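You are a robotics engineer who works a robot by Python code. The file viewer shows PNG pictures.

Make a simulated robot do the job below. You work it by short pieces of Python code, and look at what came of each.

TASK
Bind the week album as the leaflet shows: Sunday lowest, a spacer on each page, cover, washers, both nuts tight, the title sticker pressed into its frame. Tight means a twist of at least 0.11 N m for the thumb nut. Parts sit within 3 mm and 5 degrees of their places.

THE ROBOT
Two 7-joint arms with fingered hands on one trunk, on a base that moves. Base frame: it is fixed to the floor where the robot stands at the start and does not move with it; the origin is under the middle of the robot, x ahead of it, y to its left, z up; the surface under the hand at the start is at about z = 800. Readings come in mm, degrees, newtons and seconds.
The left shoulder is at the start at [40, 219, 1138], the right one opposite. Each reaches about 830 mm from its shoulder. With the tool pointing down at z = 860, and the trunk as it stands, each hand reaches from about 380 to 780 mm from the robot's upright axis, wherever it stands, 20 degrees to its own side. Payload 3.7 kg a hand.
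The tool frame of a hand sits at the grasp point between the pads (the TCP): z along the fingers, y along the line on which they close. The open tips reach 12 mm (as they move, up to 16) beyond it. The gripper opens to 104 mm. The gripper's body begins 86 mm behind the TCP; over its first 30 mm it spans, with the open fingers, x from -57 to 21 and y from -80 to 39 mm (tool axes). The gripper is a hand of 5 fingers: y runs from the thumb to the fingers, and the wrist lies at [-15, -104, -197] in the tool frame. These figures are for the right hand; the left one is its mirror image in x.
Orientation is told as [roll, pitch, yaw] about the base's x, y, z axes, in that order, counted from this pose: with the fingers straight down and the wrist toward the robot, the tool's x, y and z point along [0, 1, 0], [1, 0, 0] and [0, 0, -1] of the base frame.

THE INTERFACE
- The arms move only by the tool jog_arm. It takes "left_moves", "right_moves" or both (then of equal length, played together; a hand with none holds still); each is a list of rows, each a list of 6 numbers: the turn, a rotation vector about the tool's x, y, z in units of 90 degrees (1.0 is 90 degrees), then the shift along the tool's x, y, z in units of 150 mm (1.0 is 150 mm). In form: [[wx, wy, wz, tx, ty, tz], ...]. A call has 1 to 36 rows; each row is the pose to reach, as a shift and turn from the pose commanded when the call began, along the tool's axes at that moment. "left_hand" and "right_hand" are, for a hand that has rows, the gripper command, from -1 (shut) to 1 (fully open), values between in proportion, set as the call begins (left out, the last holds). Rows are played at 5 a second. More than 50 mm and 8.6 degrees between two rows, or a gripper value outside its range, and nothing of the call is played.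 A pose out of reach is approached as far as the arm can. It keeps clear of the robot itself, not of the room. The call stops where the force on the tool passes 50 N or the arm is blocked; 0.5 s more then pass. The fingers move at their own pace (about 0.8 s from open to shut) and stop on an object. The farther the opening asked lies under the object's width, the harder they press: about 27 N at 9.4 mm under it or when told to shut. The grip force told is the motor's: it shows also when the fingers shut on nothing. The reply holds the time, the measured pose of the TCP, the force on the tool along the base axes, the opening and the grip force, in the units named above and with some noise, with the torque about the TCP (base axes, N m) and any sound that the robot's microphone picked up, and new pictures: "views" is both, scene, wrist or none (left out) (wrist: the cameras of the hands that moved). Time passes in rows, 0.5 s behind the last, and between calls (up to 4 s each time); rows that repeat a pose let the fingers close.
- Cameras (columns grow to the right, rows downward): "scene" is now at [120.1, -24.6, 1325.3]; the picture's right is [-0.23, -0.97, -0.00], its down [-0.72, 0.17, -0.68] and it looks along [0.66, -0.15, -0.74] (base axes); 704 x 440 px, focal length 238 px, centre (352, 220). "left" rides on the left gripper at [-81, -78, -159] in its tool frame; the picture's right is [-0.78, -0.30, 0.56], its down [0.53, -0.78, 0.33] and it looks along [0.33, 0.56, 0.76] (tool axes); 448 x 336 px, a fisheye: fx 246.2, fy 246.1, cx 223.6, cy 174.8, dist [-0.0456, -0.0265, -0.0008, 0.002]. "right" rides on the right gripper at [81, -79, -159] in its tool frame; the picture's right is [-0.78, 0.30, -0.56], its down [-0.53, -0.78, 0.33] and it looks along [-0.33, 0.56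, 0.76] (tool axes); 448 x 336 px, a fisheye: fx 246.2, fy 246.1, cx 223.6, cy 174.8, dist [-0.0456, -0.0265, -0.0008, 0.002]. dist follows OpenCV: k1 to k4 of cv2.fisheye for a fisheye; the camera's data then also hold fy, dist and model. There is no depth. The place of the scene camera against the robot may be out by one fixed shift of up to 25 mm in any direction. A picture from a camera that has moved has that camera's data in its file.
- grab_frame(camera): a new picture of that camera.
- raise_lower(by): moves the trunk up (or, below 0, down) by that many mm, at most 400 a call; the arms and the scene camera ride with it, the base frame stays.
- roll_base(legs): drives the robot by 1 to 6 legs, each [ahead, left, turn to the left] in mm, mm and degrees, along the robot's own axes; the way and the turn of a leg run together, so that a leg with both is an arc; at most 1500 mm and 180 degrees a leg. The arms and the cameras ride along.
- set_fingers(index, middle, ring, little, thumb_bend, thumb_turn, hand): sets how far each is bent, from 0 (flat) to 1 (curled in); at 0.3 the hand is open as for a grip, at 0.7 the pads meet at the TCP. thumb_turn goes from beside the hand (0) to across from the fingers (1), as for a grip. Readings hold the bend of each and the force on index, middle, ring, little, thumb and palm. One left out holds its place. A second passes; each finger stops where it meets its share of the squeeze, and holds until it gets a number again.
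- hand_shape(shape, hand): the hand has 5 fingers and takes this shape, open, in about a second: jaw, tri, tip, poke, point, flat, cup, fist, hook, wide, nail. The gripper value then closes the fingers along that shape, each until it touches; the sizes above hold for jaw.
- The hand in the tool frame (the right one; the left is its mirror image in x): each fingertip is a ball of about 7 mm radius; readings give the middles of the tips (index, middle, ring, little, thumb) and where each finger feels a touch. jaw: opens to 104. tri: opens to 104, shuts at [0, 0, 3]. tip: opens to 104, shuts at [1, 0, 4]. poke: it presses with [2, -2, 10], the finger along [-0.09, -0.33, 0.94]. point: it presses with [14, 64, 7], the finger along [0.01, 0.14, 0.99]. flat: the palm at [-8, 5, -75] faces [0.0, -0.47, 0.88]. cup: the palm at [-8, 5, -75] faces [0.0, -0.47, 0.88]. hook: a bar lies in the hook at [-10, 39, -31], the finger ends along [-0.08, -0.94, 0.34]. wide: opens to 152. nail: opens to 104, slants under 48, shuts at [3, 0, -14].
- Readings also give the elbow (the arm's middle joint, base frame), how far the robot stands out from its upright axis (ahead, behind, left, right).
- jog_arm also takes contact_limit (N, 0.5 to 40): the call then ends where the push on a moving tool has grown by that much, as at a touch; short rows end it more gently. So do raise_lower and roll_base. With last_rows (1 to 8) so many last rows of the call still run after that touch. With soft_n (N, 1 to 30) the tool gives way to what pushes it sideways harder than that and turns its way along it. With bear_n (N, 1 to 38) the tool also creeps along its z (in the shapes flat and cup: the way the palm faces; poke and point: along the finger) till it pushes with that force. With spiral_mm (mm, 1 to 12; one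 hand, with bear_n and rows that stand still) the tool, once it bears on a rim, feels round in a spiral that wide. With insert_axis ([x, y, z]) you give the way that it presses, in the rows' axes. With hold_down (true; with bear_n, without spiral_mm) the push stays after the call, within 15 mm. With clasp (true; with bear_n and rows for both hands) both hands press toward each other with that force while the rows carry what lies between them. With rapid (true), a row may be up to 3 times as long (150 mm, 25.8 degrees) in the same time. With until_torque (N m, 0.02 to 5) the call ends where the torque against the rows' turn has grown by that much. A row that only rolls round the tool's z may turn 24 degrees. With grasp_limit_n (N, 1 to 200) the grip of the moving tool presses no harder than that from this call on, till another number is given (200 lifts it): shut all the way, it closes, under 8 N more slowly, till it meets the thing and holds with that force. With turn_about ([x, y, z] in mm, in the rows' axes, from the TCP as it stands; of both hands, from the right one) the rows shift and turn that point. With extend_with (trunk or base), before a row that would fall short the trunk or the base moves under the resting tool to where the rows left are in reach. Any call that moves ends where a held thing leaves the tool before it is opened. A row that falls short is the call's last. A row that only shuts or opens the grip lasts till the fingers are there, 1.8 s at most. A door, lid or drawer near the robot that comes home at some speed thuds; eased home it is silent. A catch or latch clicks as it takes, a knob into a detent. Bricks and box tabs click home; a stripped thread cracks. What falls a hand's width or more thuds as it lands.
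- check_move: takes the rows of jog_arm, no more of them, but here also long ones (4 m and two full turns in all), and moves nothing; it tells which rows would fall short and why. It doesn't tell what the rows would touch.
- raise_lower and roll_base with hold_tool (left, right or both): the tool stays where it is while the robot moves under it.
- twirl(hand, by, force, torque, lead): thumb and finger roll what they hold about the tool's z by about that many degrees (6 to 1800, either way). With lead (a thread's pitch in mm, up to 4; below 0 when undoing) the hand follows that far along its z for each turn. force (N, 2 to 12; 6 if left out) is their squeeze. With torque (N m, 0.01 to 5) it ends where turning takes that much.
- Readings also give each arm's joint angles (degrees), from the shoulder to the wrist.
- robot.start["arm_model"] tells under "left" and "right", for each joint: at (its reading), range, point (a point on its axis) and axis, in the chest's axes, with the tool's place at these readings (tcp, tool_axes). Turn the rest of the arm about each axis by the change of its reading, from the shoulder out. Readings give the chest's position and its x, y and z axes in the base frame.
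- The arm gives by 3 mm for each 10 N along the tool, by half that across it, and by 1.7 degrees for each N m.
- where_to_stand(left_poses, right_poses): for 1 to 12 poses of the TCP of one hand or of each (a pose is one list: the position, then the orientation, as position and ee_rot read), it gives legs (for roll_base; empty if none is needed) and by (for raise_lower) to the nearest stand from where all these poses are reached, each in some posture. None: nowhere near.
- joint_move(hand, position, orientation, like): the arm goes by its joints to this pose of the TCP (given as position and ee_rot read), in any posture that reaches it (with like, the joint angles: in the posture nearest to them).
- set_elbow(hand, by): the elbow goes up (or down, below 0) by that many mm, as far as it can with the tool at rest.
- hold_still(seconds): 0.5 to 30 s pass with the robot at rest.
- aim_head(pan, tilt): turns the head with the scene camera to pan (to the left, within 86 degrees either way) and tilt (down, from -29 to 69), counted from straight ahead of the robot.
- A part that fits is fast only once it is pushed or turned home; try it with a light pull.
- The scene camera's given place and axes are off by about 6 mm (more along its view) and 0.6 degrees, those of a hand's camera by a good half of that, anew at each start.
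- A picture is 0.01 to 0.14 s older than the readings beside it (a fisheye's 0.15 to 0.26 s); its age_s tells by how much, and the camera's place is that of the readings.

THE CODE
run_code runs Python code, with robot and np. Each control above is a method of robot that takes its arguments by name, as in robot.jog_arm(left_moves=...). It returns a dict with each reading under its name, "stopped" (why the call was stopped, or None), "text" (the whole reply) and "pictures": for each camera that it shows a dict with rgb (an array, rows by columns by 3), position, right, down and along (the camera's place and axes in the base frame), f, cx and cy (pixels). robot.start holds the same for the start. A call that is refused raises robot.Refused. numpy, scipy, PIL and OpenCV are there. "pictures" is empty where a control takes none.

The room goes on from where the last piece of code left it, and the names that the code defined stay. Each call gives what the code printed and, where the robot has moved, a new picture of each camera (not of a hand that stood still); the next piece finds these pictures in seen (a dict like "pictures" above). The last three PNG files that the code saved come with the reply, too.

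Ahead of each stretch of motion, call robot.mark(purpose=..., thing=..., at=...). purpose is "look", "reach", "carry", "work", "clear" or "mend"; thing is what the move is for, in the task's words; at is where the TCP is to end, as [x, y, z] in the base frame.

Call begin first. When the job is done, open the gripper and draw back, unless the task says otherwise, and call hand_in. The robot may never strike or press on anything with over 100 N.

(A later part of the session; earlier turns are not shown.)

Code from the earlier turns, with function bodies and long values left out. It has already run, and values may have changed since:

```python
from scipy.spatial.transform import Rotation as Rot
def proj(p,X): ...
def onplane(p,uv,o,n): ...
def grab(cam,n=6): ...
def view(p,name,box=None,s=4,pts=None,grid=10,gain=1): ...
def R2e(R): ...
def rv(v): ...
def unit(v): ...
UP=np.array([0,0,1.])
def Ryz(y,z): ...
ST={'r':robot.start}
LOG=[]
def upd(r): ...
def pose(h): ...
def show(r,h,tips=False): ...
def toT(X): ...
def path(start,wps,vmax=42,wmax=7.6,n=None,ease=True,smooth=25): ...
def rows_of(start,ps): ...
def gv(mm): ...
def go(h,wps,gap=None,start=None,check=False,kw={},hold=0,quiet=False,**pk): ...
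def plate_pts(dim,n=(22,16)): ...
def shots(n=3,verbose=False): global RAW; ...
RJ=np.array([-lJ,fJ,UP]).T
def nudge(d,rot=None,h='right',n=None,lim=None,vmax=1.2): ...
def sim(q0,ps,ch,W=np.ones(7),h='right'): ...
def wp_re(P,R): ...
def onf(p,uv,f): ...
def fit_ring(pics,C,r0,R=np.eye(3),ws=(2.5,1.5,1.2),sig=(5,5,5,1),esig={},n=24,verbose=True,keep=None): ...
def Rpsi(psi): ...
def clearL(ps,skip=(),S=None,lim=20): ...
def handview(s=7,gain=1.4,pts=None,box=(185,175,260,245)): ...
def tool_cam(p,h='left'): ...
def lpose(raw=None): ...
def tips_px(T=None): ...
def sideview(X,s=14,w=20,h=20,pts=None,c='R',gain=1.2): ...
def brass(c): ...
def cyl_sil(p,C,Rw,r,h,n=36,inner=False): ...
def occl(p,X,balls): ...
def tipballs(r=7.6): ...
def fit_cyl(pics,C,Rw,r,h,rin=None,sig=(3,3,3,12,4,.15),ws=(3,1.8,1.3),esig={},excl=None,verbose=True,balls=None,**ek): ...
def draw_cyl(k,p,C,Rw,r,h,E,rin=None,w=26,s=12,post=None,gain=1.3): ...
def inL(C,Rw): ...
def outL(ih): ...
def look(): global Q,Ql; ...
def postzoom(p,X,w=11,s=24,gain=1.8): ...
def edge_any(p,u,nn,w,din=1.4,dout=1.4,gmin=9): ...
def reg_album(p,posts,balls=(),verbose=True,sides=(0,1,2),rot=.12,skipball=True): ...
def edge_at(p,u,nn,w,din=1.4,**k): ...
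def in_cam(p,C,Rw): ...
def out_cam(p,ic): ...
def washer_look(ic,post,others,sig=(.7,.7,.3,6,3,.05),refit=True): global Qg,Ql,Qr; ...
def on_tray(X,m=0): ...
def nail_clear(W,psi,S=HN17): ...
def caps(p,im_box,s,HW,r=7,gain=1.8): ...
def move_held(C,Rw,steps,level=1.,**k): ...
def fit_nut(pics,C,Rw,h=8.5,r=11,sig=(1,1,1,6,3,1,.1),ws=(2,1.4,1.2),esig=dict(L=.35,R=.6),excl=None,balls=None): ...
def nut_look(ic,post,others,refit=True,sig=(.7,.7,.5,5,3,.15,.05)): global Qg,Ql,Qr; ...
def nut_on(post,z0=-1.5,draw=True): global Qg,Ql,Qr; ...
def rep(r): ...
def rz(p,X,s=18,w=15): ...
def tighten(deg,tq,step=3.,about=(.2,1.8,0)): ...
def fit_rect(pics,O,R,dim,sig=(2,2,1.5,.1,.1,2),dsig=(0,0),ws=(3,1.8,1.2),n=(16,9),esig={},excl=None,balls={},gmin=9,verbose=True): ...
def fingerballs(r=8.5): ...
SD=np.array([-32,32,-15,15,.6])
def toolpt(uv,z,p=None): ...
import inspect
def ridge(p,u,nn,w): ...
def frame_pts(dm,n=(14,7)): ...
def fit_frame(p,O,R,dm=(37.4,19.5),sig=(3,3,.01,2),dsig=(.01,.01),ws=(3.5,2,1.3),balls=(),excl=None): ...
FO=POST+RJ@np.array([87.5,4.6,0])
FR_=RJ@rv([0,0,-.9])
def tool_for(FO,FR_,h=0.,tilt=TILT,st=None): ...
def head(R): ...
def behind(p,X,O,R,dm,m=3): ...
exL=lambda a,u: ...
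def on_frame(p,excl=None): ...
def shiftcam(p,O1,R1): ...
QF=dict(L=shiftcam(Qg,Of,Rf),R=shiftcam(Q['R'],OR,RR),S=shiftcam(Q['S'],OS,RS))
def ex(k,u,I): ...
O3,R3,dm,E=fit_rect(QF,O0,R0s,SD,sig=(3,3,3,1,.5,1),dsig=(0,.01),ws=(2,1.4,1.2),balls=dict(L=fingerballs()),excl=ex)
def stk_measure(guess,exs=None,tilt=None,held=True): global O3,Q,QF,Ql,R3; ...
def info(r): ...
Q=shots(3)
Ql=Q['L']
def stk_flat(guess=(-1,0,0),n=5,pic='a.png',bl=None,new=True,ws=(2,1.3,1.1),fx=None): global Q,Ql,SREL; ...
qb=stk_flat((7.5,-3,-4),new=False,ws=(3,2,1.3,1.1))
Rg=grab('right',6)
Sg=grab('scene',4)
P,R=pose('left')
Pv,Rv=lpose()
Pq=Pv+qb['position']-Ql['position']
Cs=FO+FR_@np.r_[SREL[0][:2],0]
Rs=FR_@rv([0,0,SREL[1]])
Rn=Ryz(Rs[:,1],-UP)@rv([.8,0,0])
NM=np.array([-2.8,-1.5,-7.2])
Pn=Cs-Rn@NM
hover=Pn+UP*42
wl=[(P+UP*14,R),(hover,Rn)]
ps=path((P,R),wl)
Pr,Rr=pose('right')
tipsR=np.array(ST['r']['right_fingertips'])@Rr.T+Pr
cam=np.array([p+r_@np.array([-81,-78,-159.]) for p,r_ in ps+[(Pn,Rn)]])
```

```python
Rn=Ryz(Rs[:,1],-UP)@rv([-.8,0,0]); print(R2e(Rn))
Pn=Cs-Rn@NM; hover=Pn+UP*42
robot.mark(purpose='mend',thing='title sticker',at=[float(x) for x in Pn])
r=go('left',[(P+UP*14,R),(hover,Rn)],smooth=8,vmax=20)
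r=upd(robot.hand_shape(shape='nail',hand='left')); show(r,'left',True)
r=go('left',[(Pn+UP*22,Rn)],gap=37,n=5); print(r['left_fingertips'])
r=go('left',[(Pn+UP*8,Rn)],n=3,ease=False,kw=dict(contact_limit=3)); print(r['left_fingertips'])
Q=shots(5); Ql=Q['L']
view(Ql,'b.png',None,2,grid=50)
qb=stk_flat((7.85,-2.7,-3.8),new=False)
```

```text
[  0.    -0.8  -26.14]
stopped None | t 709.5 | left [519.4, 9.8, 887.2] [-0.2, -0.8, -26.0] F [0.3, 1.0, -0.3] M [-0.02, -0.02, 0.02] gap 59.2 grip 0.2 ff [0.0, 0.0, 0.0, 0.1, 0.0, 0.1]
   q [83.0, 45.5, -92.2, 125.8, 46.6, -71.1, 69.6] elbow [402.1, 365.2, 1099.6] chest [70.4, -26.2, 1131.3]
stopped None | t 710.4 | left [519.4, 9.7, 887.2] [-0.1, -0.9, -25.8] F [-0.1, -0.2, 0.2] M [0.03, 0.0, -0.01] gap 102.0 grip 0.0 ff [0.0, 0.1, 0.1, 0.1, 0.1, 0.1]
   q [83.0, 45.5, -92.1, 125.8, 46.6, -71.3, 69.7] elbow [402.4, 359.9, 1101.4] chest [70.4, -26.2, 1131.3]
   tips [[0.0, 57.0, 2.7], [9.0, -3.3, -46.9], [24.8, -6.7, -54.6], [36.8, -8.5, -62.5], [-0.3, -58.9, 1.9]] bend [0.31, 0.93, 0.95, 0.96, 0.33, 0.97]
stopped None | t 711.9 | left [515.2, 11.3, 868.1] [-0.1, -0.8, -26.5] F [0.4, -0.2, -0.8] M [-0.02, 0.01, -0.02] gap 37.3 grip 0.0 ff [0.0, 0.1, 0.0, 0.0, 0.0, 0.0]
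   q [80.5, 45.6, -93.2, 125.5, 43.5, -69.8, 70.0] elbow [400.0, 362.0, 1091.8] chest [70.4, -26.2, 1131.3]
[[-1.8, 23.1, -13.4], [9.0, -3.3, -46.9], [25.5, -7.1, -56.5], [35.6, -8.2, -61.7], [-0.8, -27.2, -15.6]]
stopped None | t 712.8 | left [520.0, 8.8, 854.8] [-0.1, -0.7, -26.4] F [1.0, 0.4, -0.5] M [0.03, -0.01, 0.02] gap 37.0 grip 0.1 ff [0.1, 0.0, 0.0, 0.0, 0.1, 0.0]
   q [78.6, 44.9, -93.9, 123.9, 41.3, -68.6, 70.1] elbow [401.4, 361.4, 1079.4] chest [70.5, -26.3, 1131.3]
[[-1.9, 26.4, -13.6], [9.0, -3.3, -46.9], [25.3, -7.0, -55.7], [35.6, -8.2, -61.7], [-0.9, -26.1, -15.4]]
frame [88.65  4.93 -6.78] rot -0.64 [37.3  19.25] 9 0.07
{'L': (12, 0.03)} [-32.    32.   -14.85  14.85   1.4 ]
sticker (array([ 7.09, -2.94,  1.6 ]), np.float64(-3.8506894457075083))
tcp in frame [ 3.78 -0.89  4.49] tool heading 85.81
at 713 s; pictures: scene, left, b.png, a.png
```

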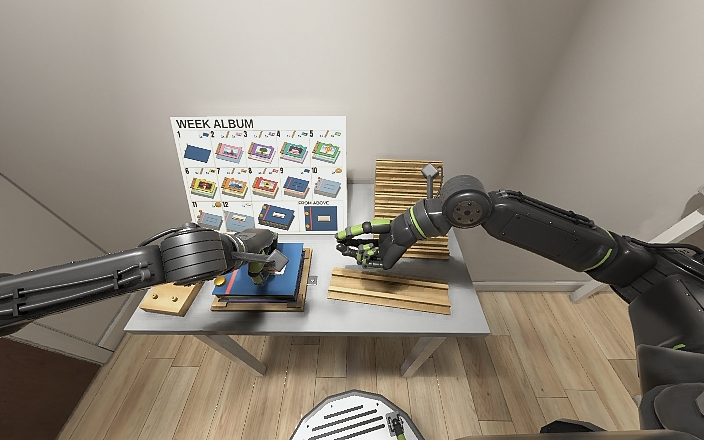

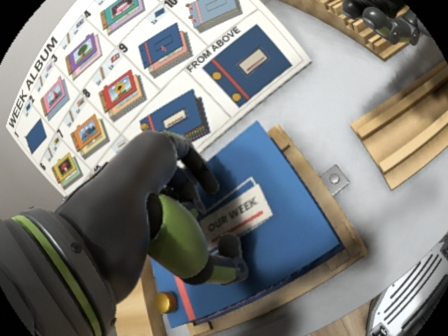

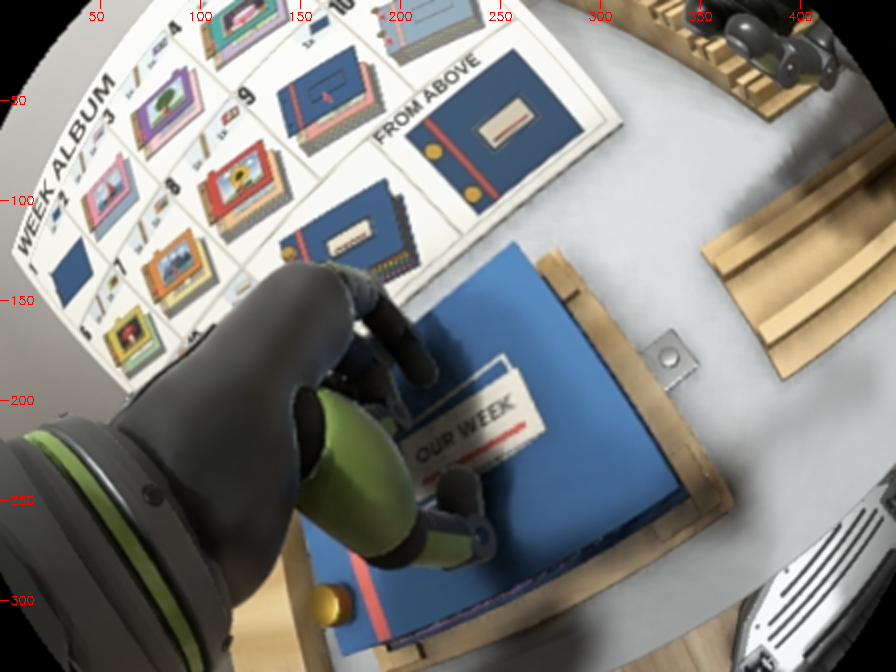

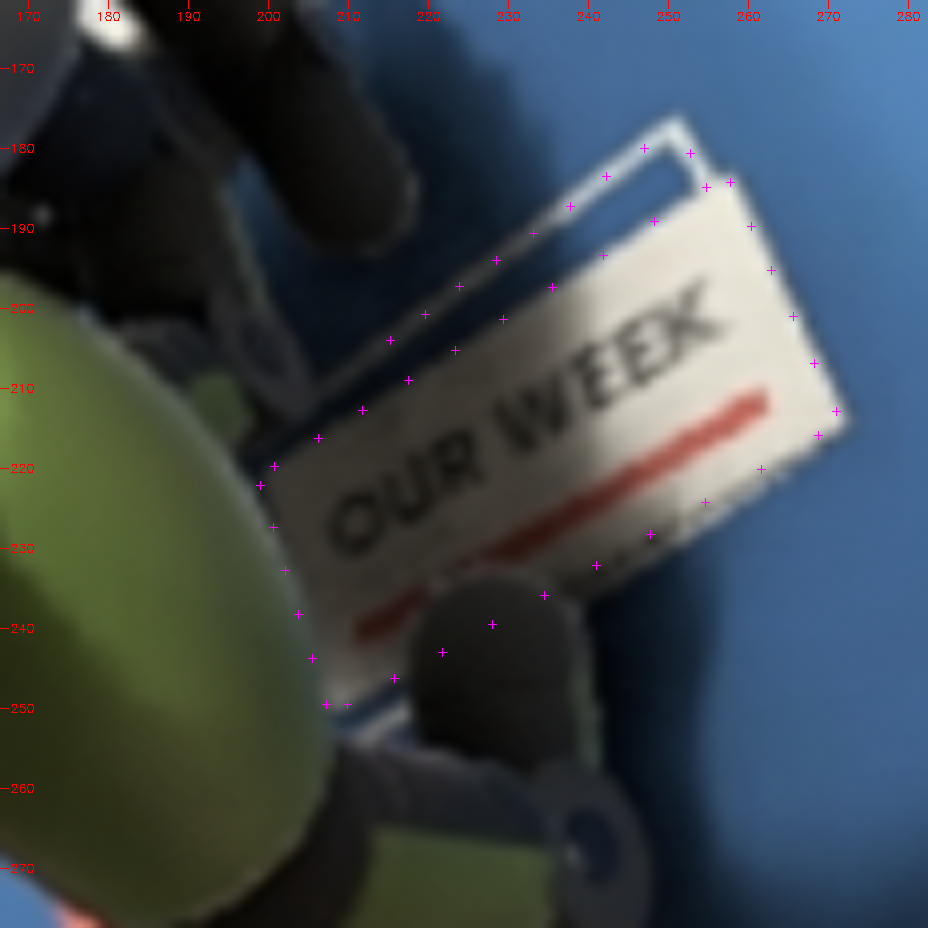

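```python
P,R=pose('left')
r=go('left',[(P-UP*6+RJ@np.array([.6,-.3,0]),R)],n=2,ease=False,kw=dict(contact_limit=3))
r=upd(robot.jog_arm(left_moves=[[0]*6]*3,bear_n=3)); show(r,'left',True); info(r)
qb=stk_flat((7.5,-2.8,-3.8))
```

```text
stopped None | t 713.5 | left [520.5, 9.1, 848.3] [0.3, -0.7, -26.0] F [-0.4, -0.2, -0.1] M [-0.01, 0.02, 0.01] gap 37.0 grip 0.0 ff [0.0, 0.0, 0.1, 0.0, 0.1, 0.0]
   q [78.0, 44.7, -94.2, 123.6, 40.3, -68.8, 70.6] elbow [400.0, 359.4, 1080.1] chest [70.4, -26.2, 1131.3]
stopped None | t 714.5 | left [519.9, 11.1, 845.2] [0.3, -0.7, -26.0] F [0.6, 0.0, 2.6] M [0.02, 0.03, -0.03] gap 37.4 grip 0.1 ff [0.6, 0.1, 0.0, 0.0, 1.7, 0.0]
   q [77.5, 44.6, -94.3, 123.4, 39.8, -68.6, 70.7] elbow [399.3, 360.4, 1079.4] chest [70.1, -26.3, 1131.4]
   tips [[-1.9, 26.4, -13.6], [9.0, -3.3, -46.9], [25.3, -7.0, -55.7], [35.6, -8.2, -61.7], [-0.9, -26.1, -15.4]] bend [0.67, 0.93, 0.95, 0.96, 0.46, 1.0]
['left_mean force: [0.07, 0.11, 0.56]', 'left_touch: [[-5.8, 21.8, -7.0], -, -, -, [0.6, -26.8, -6.1]]']
frame [88.55  4.76 -6.78] rot -0.4 [37.3  19.25] 5 0.08
{'L': (10, 0.04)} [-32.    32.   -14.85  14.85   1.4 ]
sticker (array([ 7.51, -2.72,  1.6 ]), np.float64(-4.104655474378149))
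tcp in frame [ 3.37 -1.34 -6.95] tool heading 86.22
at 715 s; pictures: scene, left, a.png
```

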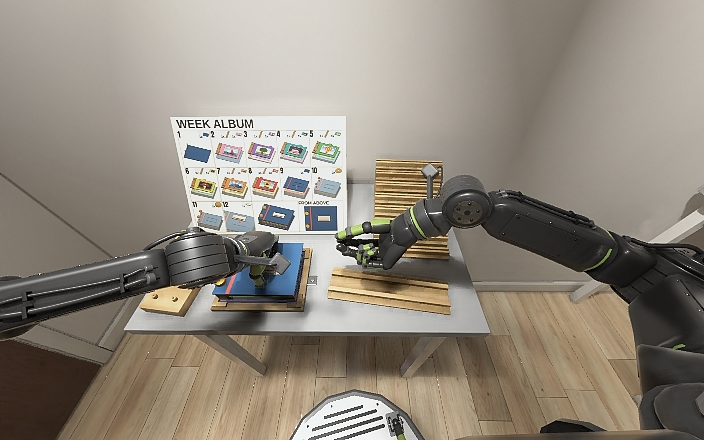

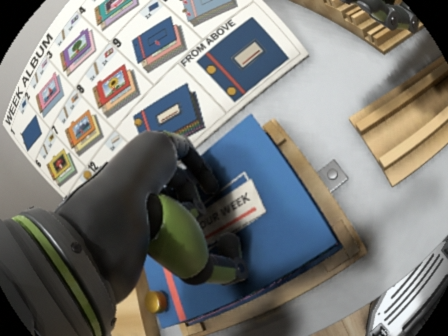

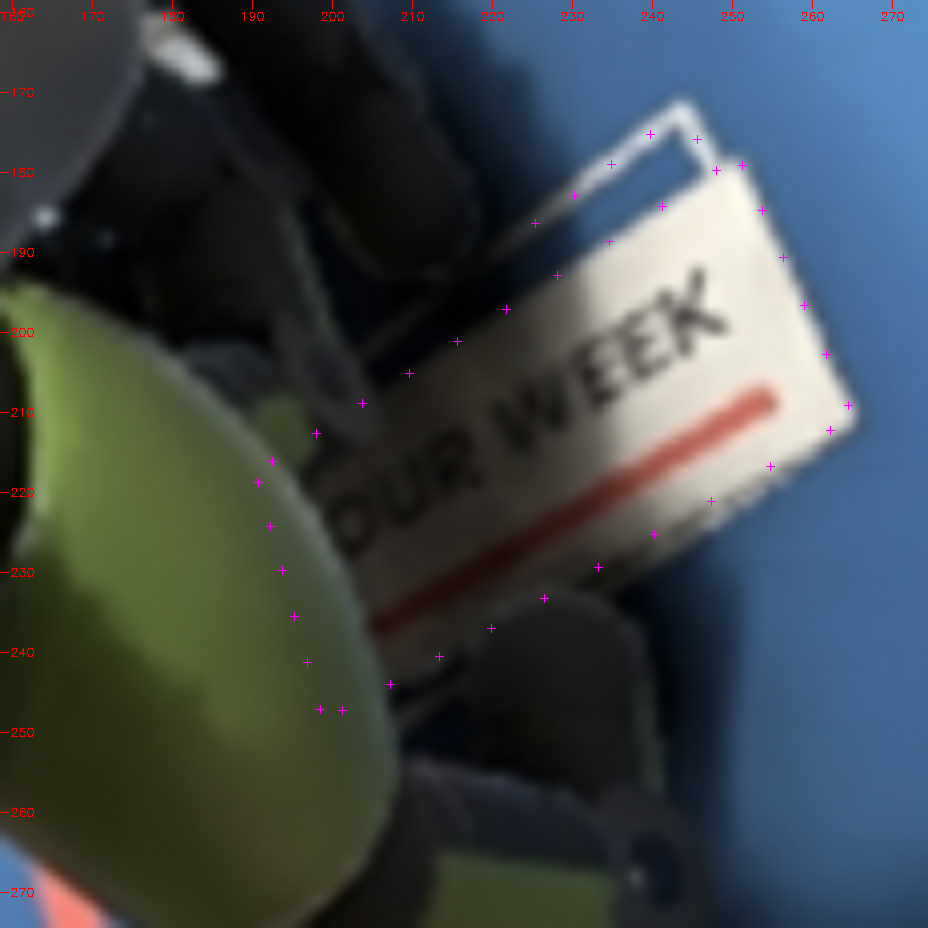

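```python
r=upd(robot.jog_arm(left_moves=[[0]*6]*4,left_hand=-1,grasp_limit_n=5,bear_n=3)); show(r,'left',True); info(r)
qb=stk_flat((7.5,-2.8,-3.8))
```

```text
stopped None | t 715.8 | left [518.2, 9.4, 845.8] [0.2, -0.8, -26.1] F [-0.2, 0.1, 3.3] M [-0.02, 0.01, 0.01] gap 25.5 grip 4.8 ff [7.9, 0.0, 0.0, 0.0, 6.2, 0.1]
   q [77.5, 44.6, -94.3, 123.5, 39.7, -68.6, 70.7] elbow [399.3, 360.4, 1079.4] chest [70.0, -26.2, 1131.4]
   tips [[-2.1, 17.9, -14.3], [9.2, -3.9, -48.8], [24.9, -7.3, -58.0], [35.8, -8.5, -64.0], [-1.9, -22.7, -14.8]] bend [0.72, 0.94, 0.97, 0.98, 0.5, 1.0]
['left_mean force: [0.35, -0.38, 2.96]', 'left_touch: [[-0.2, 13.0, -8.0], -, -, -, [2.3, -18.6, -7.2]]']
frame [88.39  4.72 -6.78] rot -0.15 [37.3  19.25] 5 0.07
{'L': (6, 0.03)} [-32.    32.   -14.85  14.85   1.4 ]
sticker (array([ 7.47, -3.27,  1.6 ]), np.float64(-3.8756545989808493))
tcp in frame [ 3.48 -0.84 -7.11] tool heading 86.23
at 716 s; pictures: scene, left, a.png
```

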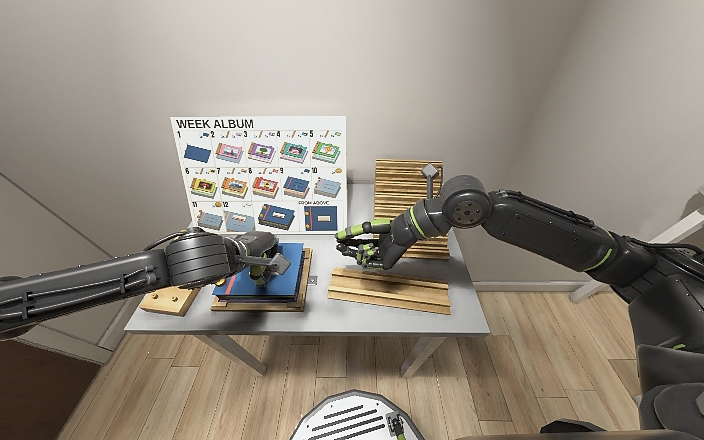

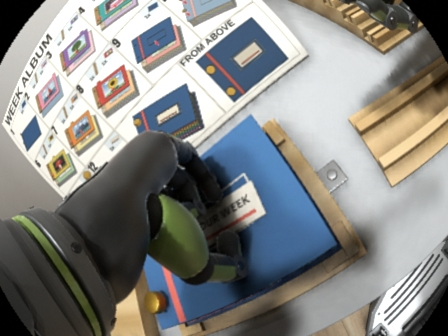

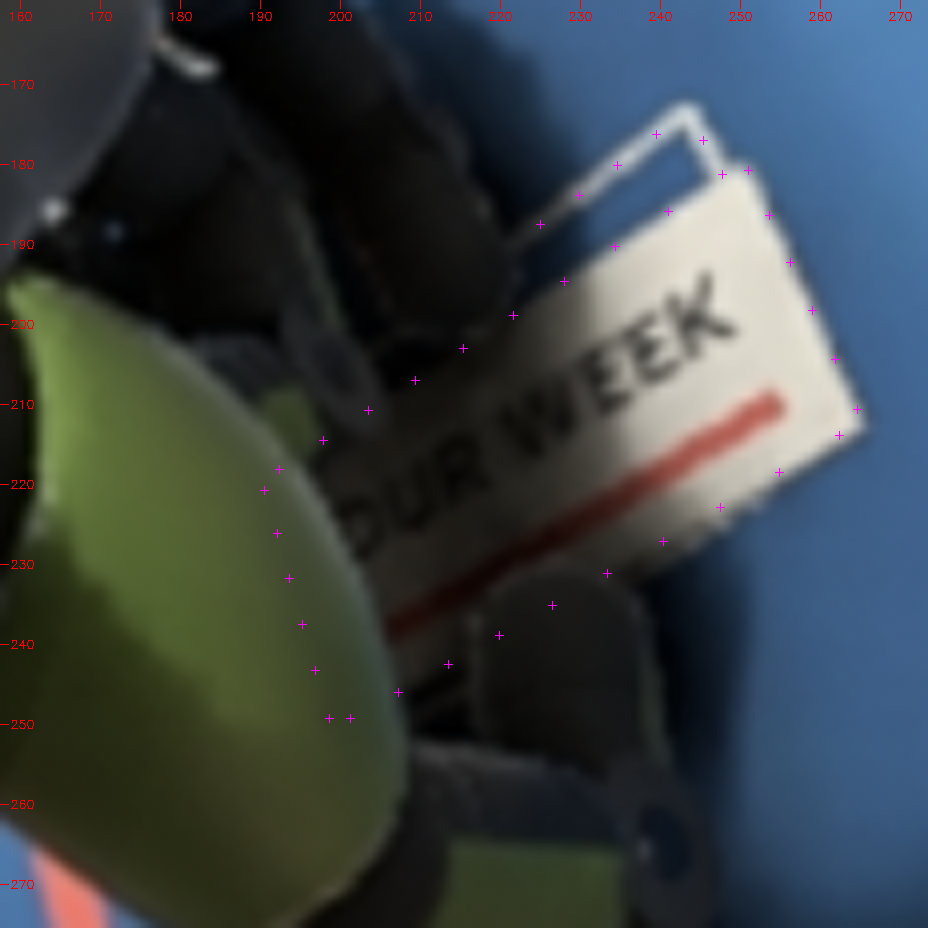

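```python
P,R=pose('left')
Pv,Rv=lpose(); Pq=Pv+qb['position']-Ql['position']
Cs=FO+FR_@np.array([7.5,-3.2,1.6]); Rs=FR_@rv([0,0,-3.9])
SIC=in_cam(qb,Cs,Rs)
D=FR_@Rs.T; Ct=FO+UP*1.6
Pg=P+(Ct+D@(Pq-Cs))-Pq; Rg=D@R
print(RJ.T@(Pg-P))
robot.mark(purpose='mend',thing='title sticker',at=[float(x) for x in Pg])
r=go('left',[(P+UP*14,R),(Pg+UP*30,Rg)],vmax=8,smooth=4); print(r['left_fingertips']); info(r)
Q=shots(5); Ql=Q['L']
Os,Rs2=out_cam(Ql,SIC)
view(Ql,'a.png',(170,155,290,275),7,gain=1.4,pts=proj(Ql,plate_pts([-32,32,-14.85,14.85,1.4],(10,6))[0]@Rs2.T+Os))
view(Q['R'],'b.png',(130,160,220,250),9,gain=1.2)
view(Q['S'],'c.png',(220,225,310,305),9)
```

```text
[-7.6   3.04  0.  ]
stopped None | t 717.3 | left [524.3, 16.4, 873.3] [0.0, -0.3, -22.2] F [-0.5, -0.5, -0.5] M [-0.02, 0.0, 0.01] gap 24.6 grip 4.9 ff [4.8, 0.0, 0.0, 0.0, 4.8, 0.0]
   q [80.3, 45.0, -91.5, 124.6, 44.1, -73.3, 72.2] elbow [403.4, 361.5, 1092.1] chest [70.4, -26.2, 1131.3]
[[-2.9, 18.1, -13.6], [8.7, -2.9, -57.1], [25.4, -6.3, -64.1], [37.3, -6.0, -69.0], [-1.9, -22.7, -14.8]]
['left_touch: [[2.7, 13.3, -8.4], -, -, -, [1.8, -16.8, -7.6]]']
at 717 s; pictures: scene, left, a.png, b.png, c.png
```

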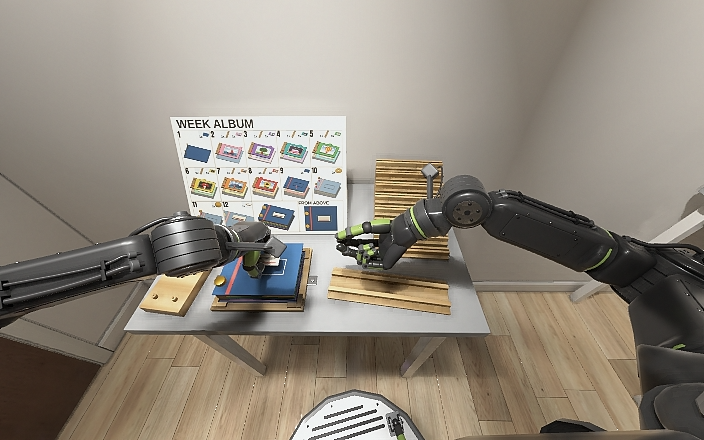

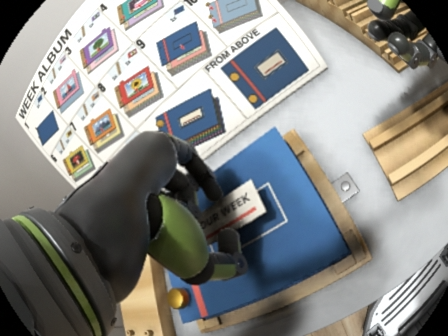

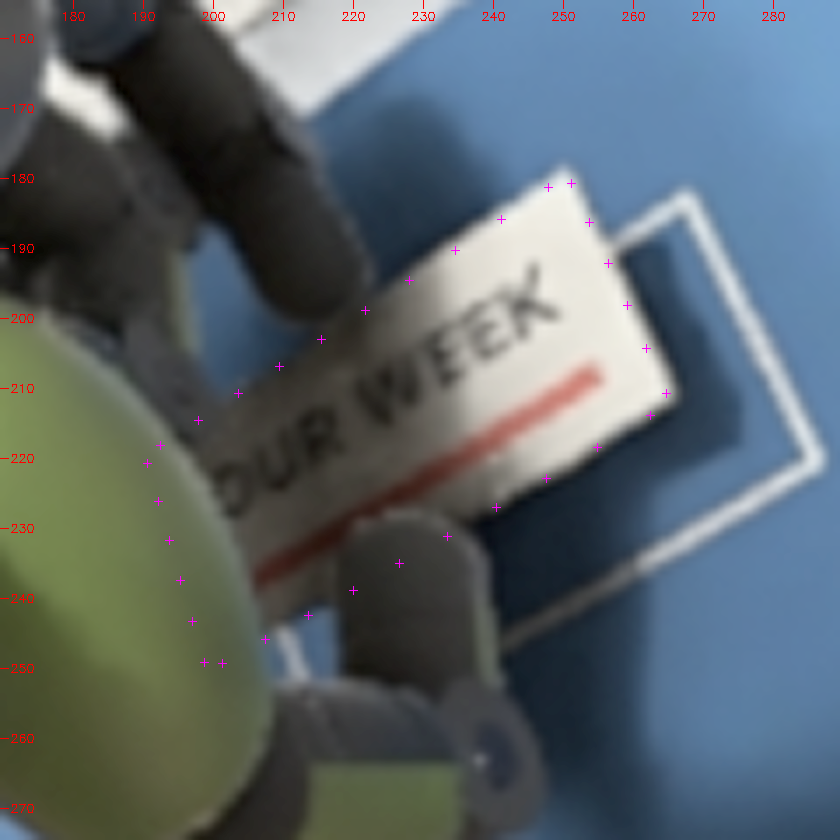

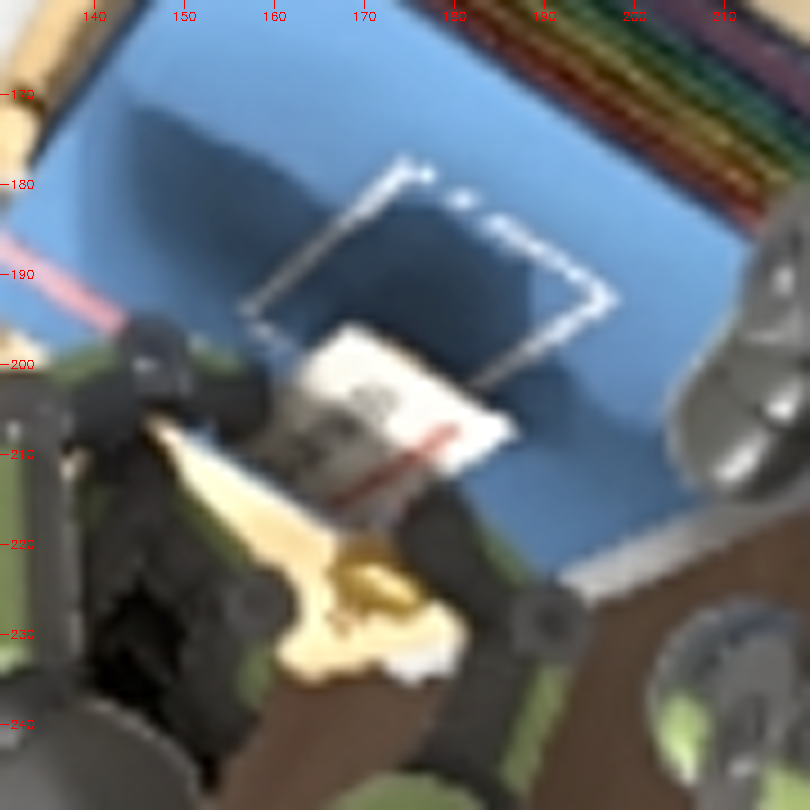

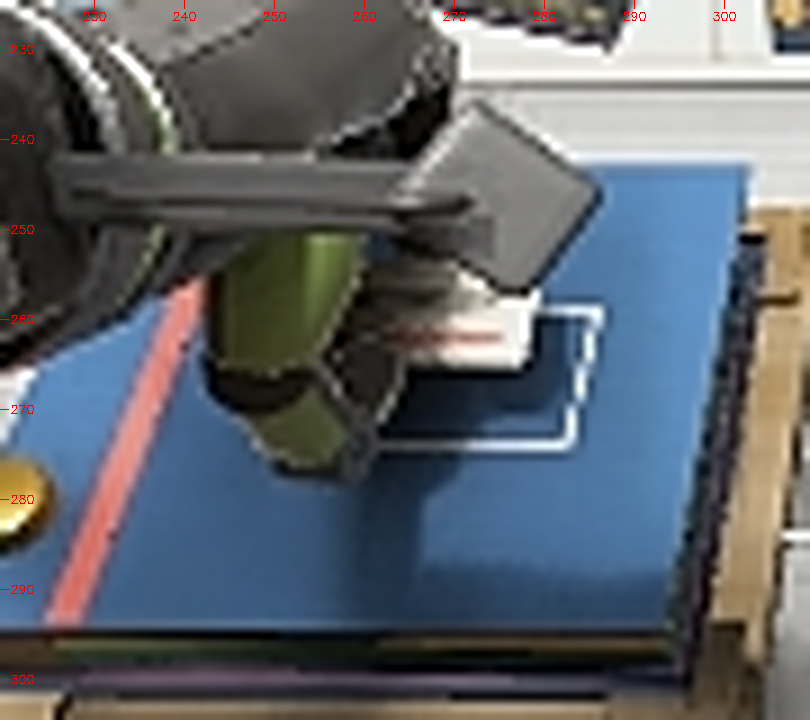

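```python
def stk_air(guess,new=True,useR=True,ws=(2,1.3,1.1)):
    global Q,Ql,QF,O3,R3
    if new: Q=shots(5); Ql=Q['L']
    bl=fingerballs(10)
    Qg=reg_album(Ql,[],balls=bl,sides=(0,1,2,3),verbose=False)
    Os=FO+FR_@np.array(guess[:3]); Rs=FR_@rv([0,0,guess[3]])
    Of,Rf,df,Ef=fit_frame(Qg,FO+RJ@[1.1,0.2,0],FR_@rv([0,0,.2]),dm=(37.3,19.25),sig=(2,2,.01,.4),ws=(2.5,1.5,1.3),balls=bl,excl=lambda a,u:behind(Qg,FO+FR_@a,Os,Rs,SD,2.5))
    QF=dict(L=shiftcam(Qg,Of,Rf))
    if useR:
        p=Q['R']; O1,R1,d1,E1=fit_frame(p,FO+RJ@[.5,-.4,0],FR_,dm=(37.3,19.25),sig=(2,2,.01,.3),ws=(1.8,1.2),balls=bl,excl=lambda a,u:behind(p,FO+FR_@a,Os,Rs,SD,3.5) or a[0]<-30); QF['R']=shiftcam(p,O1,R1)
    def ex(k,u,I):
        a=FR_.T@(np.reshape(onplane(QF[k],u,FO,UP),-1)-FO); m=2.4 if k=='L' else 2.8
        if (abs(abs(a[0])-37.3)<m and abs(a[1])<21) or (abs(abs(a[1])-19.25)<m and abs(a[0])<39): return True
        b=Rs.T@(np.reshape(onplane(QF[k],u,Os,UP),-1)-Os); return b[0]<(10 if k=='R' else -15)
    O3,R3,dm,E=fit_rect(QF,Os,Rs,[-32,32,-14.85,14.85,1.4],sig=(2,2,1.5 if useR else .01,.7,.7,2),dsig=(0,.05),ws=ws,balls={k:bl for k in QF},excl=ex)
    print('sticker',FR_.T@(O3-FO),Rot.from_matrix(FR_.T@R3).as_rotvec(degrees=True))
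    Pv,Rv=lpose(); Pq=Pv+QF['L']['position']-Ql['position']; print('tcp in frame',FR_.T@(Pq-FO))
    X=np.r_[plate_pts(dm,(10,6))[0]@R3.T+O3,frame_pts((37.3,19.25),(6,3))[0]@FR_.T+FO]
    for k,nm,h,s in(('L','a.png',55,7),('R','b.png',30,13)):
        if k in QF: c=proj(QF[k],(FO+O3)/2)[0]; view(QF[k],nm,(c[0]-h,c[1]-h,c[0]+h,c[1]+h),s,pts=proj(QF[k],X),gain=1.3)
stk_air([0,1.2,30.5,0],new=False,ws=(3,2,1.3,1.1))
```

```text
frame [86.88  6.24 -6.78] rot -0.28 [37.3  19.25] 15 0.15
frame [88.48  4.66 -6.78] rot -0.74 [37.3  19.25] 29 0.32
{'L': (24, 0.09), 'R': (20, 0.17)} [-32.    32.   -14.83  14.83   1.4 ]
sticker [ 1.4  -0.51 28.37] [-0.65 -0.01  1.02]
tcp in frame [-3.2   2.49 17.53]
at 717 s; pictures: a.png, b.png
```

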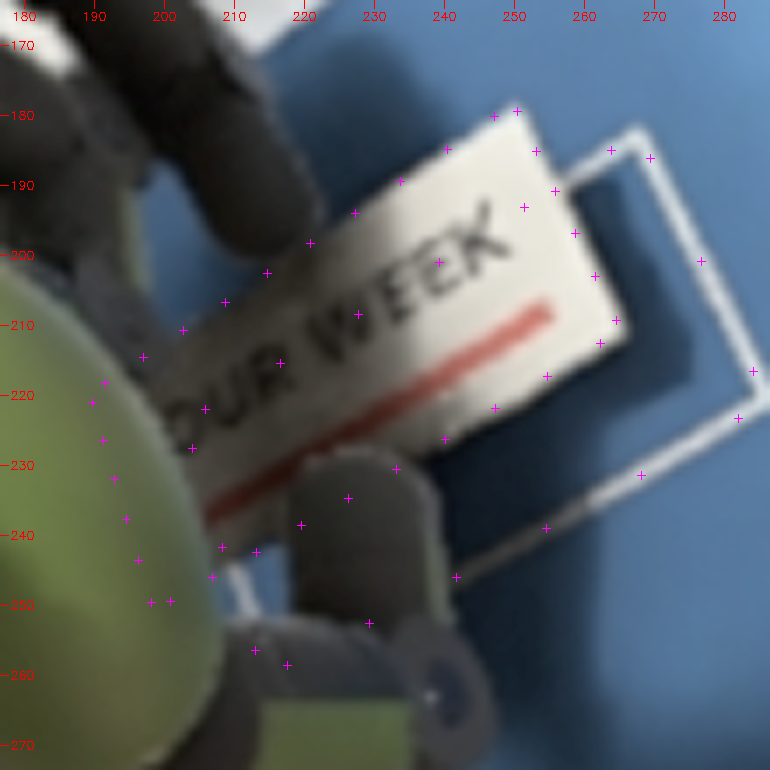

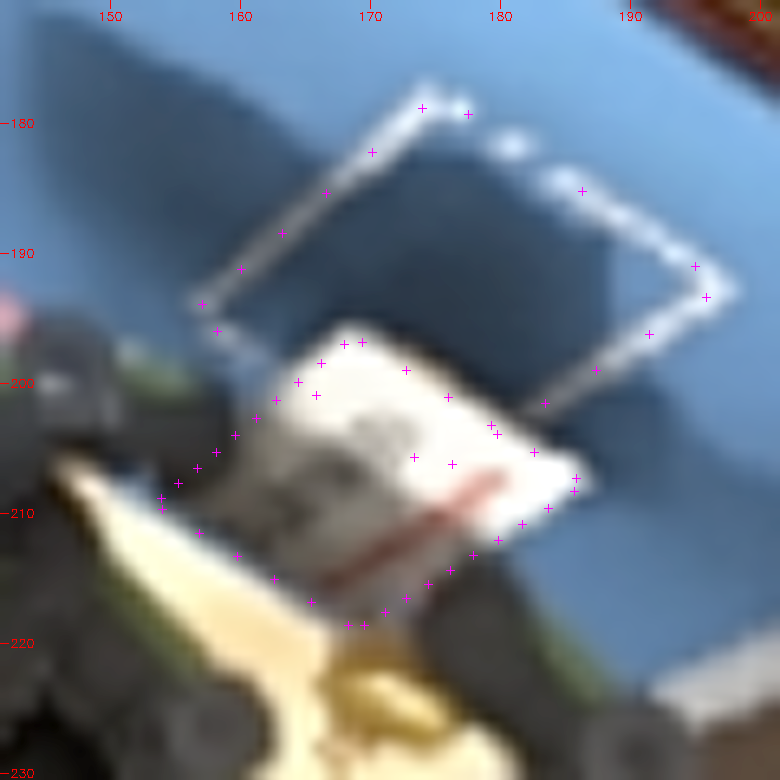

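```python
P,R=pose('left')
Rg=(FR_@rv([0,0,-.6])@FR_.T)@R
r=go('left',[(P-UP*24.5+RJ@np.array([-.4,-.3,0]),Rg)],vmax=8)
stk_air([0,.3,4.6,0])
```

```text
stopped None | t 718.7 | left [526.7, 17.4, 848.5] [0.3, -0.8, -22.8] F [-0.2, -0.2, -0.6] M [0.0, 0.01, -0.04] gap 24.6 grip 5.4 ff [4.8, 0.0, 0.0, 0.0, 4.8, 0.0]
   q [77.0, 45.1, -93.0, 123.5, 39.4, -70.8, 72.4] elbow [400.2, 363.0, 1076.0] chest [70.4, -26.2, 1131.3]
frame [88.68  5.09 -6.78] rot -0.61 [37.3  19.25] 14 0.06
frame [88.75  4.79 -6.78] rot -0.88 [37.3  19.25] 14 0.11
{'L': (14, 0.07), 'R': (14, 0.08)} [-32.    32.   -14.84  14.84   1.4 ]
sticker [-1.69  1.    5.53] [0.01 0.03 0.12]
tcp in frame [-5.31  3.08 -3.32]
at 719 s; pictures: scene, left, a.png, b.png
```

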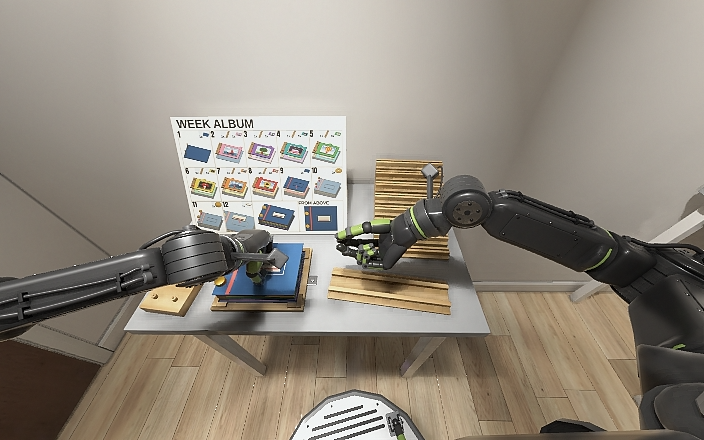

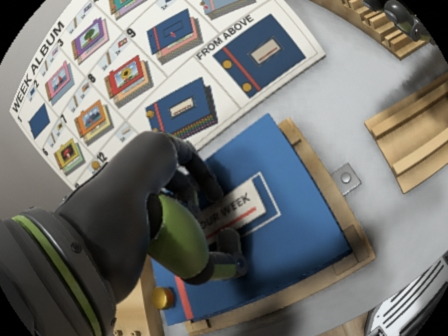

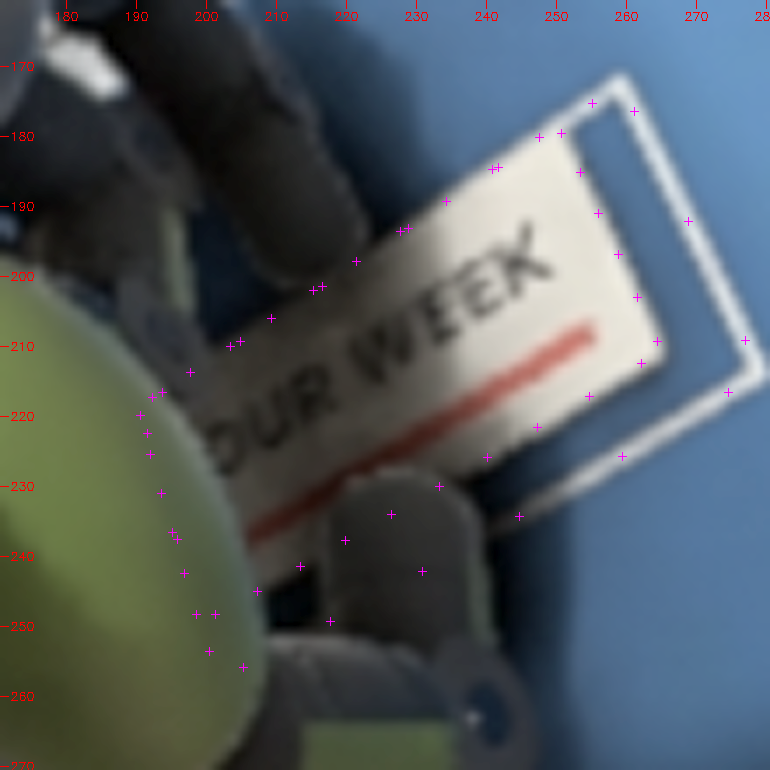

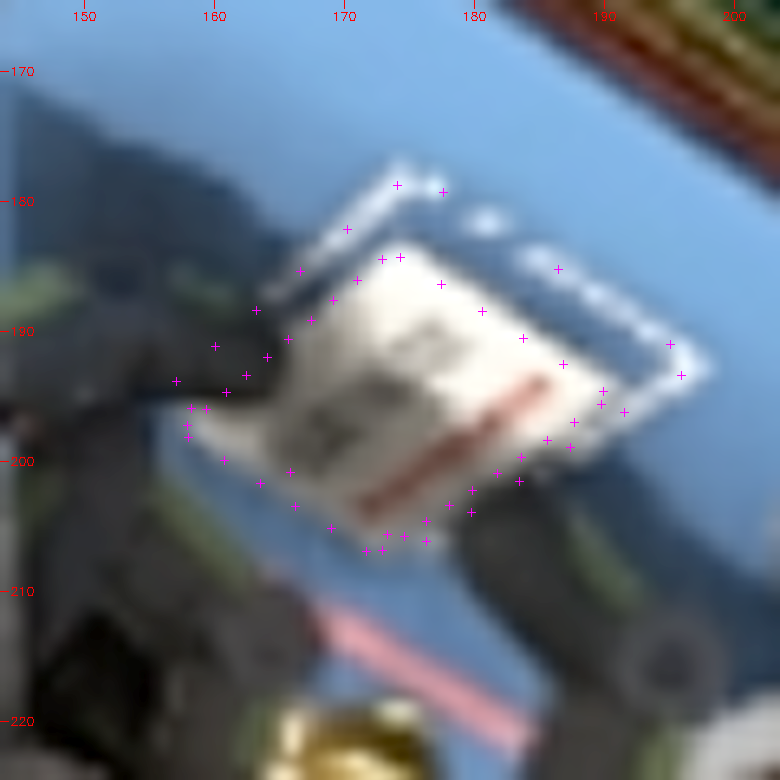

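```python
r=nudge([[1.6,-1.0,-1.6],[1.7,-1.0,-4.0]],h='left',vmax=1.2,lim=2); info(r)
stk_air([0,0,2.0,0])
```

```text
stopped None | t 720.1 | left [523.2, 15.5, 846.2] [0.3, -0.9, -22.8] F [-0.1, 0.4, 0.4] M [-0.01, -0.02, 0.01] gap 24.6 grip 5.2 ff [6.3, 0.0, 0.0, 0.0, 5.6, 0.0]
   q [76.5, 44.8, -93.1, 123.5, 38.7, -70.9, 72.9] elbow [396.0, 361.7, 1076.0] chest [70.3, -26.2, 1131.4]
['left_touch: [[1.1, 12.5, -8.0], -, -, -, [2.1, -16.6, -7.0]]']
frame [88.64  5.3  -6.78] rot -0.65 [37.3  19.25] 17 0.08
frame [88.66  4.61 -6.78] rot -0.87 [37.3  19.25] 13 0.12
{'L': (23, 0.14), 'R': (15, 0.2)} [-32.    32.   -14.83  14.83   1.4 ]
sticker [ 0.33 -0.48  2.67] [-0.4  -0.27  0.14]
tcp in frame [-3.17  1.66 -6.12]
at 720 s; pictures: scene, left, a.png, b.png
```

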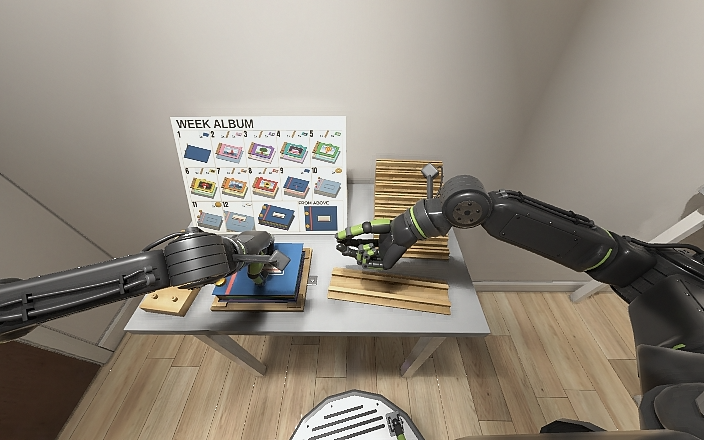

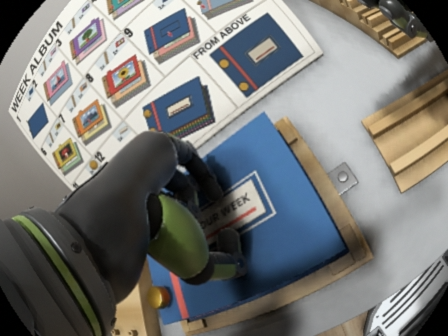

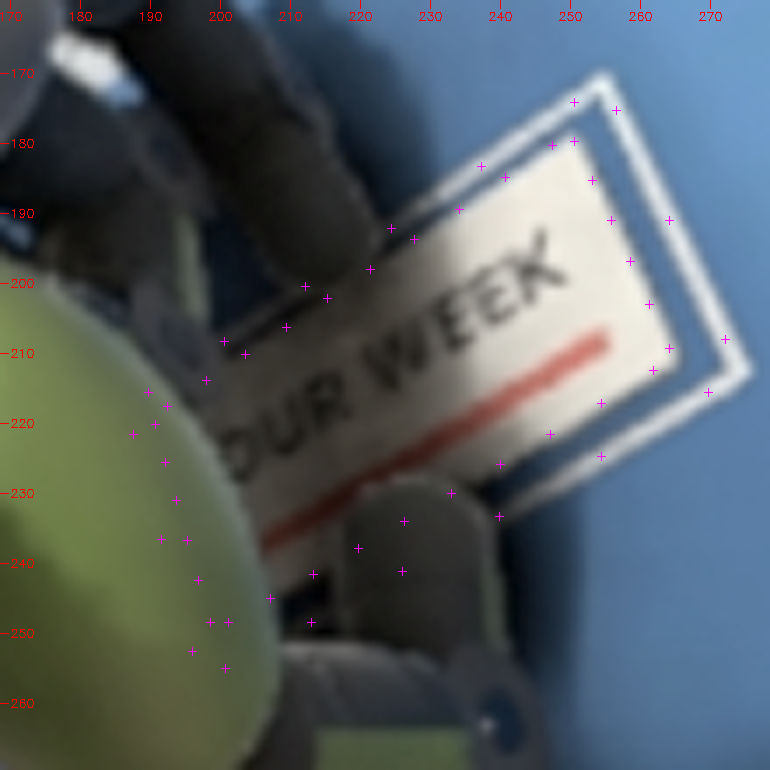

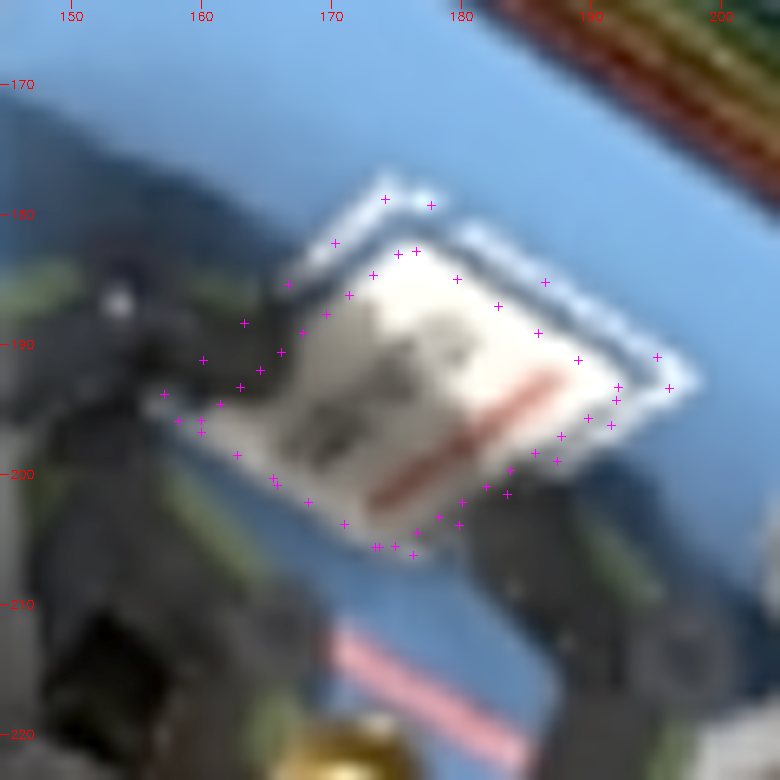

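```python
P,R=pose('left')
Pv,Rv=lpose(); Pq=Pv+QF['L']['position']-Ql['position']; bias=P-Pq; print('bias',RJ.T@bias)
PK=np.array([-2,-2,10.]); PD=unit(np.array([.09,-.33,.94]))
R0p=Ryz(FR_[:,1],-UP)
d0=R0p@PD; ax=np.cross(d0,-UP); Rp=Rot.from_rotvec(unit(ax)*np.arcsin(np.linalg.norm(ax))).as_matrix()@R0p
print(R2e(Rp),Rp@PD)
bias=RJ@np.array([-.3,.3,0])
Pp=FO+UP*2-Rp@PK+bias
wl=[(P+UP*10,R),(Pp+UP*20,Rp)]
ps=[(P,R)]*3+path((P,R),wl,vmax=12,wmax=6,smooth=4)
print(robot.check_move(left_moves=rows_of((P,R),ps+[(Pp,Rp)]))['text'][:200])
r=upd(robot.jog_arm(left_moves=rows_of((P,R),ps),left_hand=gv(36))); show(r,'left')
r=upd(robot.hand_shape(shape='poke',hand='left')); show(r,'left',True)
Q=shots(5); Ql=Q['L']
view(Ql,'b.png',None,2,grid=50)
view(Q['R'],'c.png',(120,150,230,260),8,gain=1.2)
```

```text
bias [ 1.55  0.35 -0.9 ]
[ -5.47 -19.26 -21.38] [-0.  0. -1.]
every row is in reach
left fingertips at the last pose, as now bent (base frame): [[533.0, 12.0, 883.0], [507.0, 39.0, 916.0], [509.0, 56.0, 920.0], [512.0, 68.0, 924.0], [496.0, 27.0, 871.0]]
stopped None | t 722.8 | left [522.7, 18.3, 885.0] [-5.4, -19.0, -21.6] F [-0.6, 0.2, 0.4] M [-0.02, -0.02, 0.0] gap 36.0 grip 0.2 ff [0.0, 0.0, 0.0, 0.1, 0.0, 0.1]
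   q [70.8, 53.6, -91.8, 134.7, 15.0, -65.8, 84.3] elbow [365.5, 401.0, 1060.3] chest [69.3, -25.0, 1131.0]
stopped None | t 724.4 | left [522.7, 18.5, 884.5] [-5.4, -18.9, -21.4] F [-0.1, -0.5, 0.3] M [-0.02, 0.01, -0.03] gap 0.0 grip 0.0 ff [0.1, 0.1, 0.0, 0.0, 0.0, 0.0]
   q [70.8, 53.6, -91.8, 134.7, 15.1, -65.9, 84.3] elbow [365.5, 401.0, 1060.3] chest [69.3, -25.0, 1131.0]
   tips [[-2.2, 5.6, 4.6], [10.3, -3.9, -42.9], [25.7, -7.0, -50.1], [38.2, -8.7, -55.7], [-10.3, -0.7, -39.1]] bend [0.67, 0.9, 0.92, 0.92, 1.0, 0.96]
at 724 s; pictures: scene, left, b.png, c.png
```

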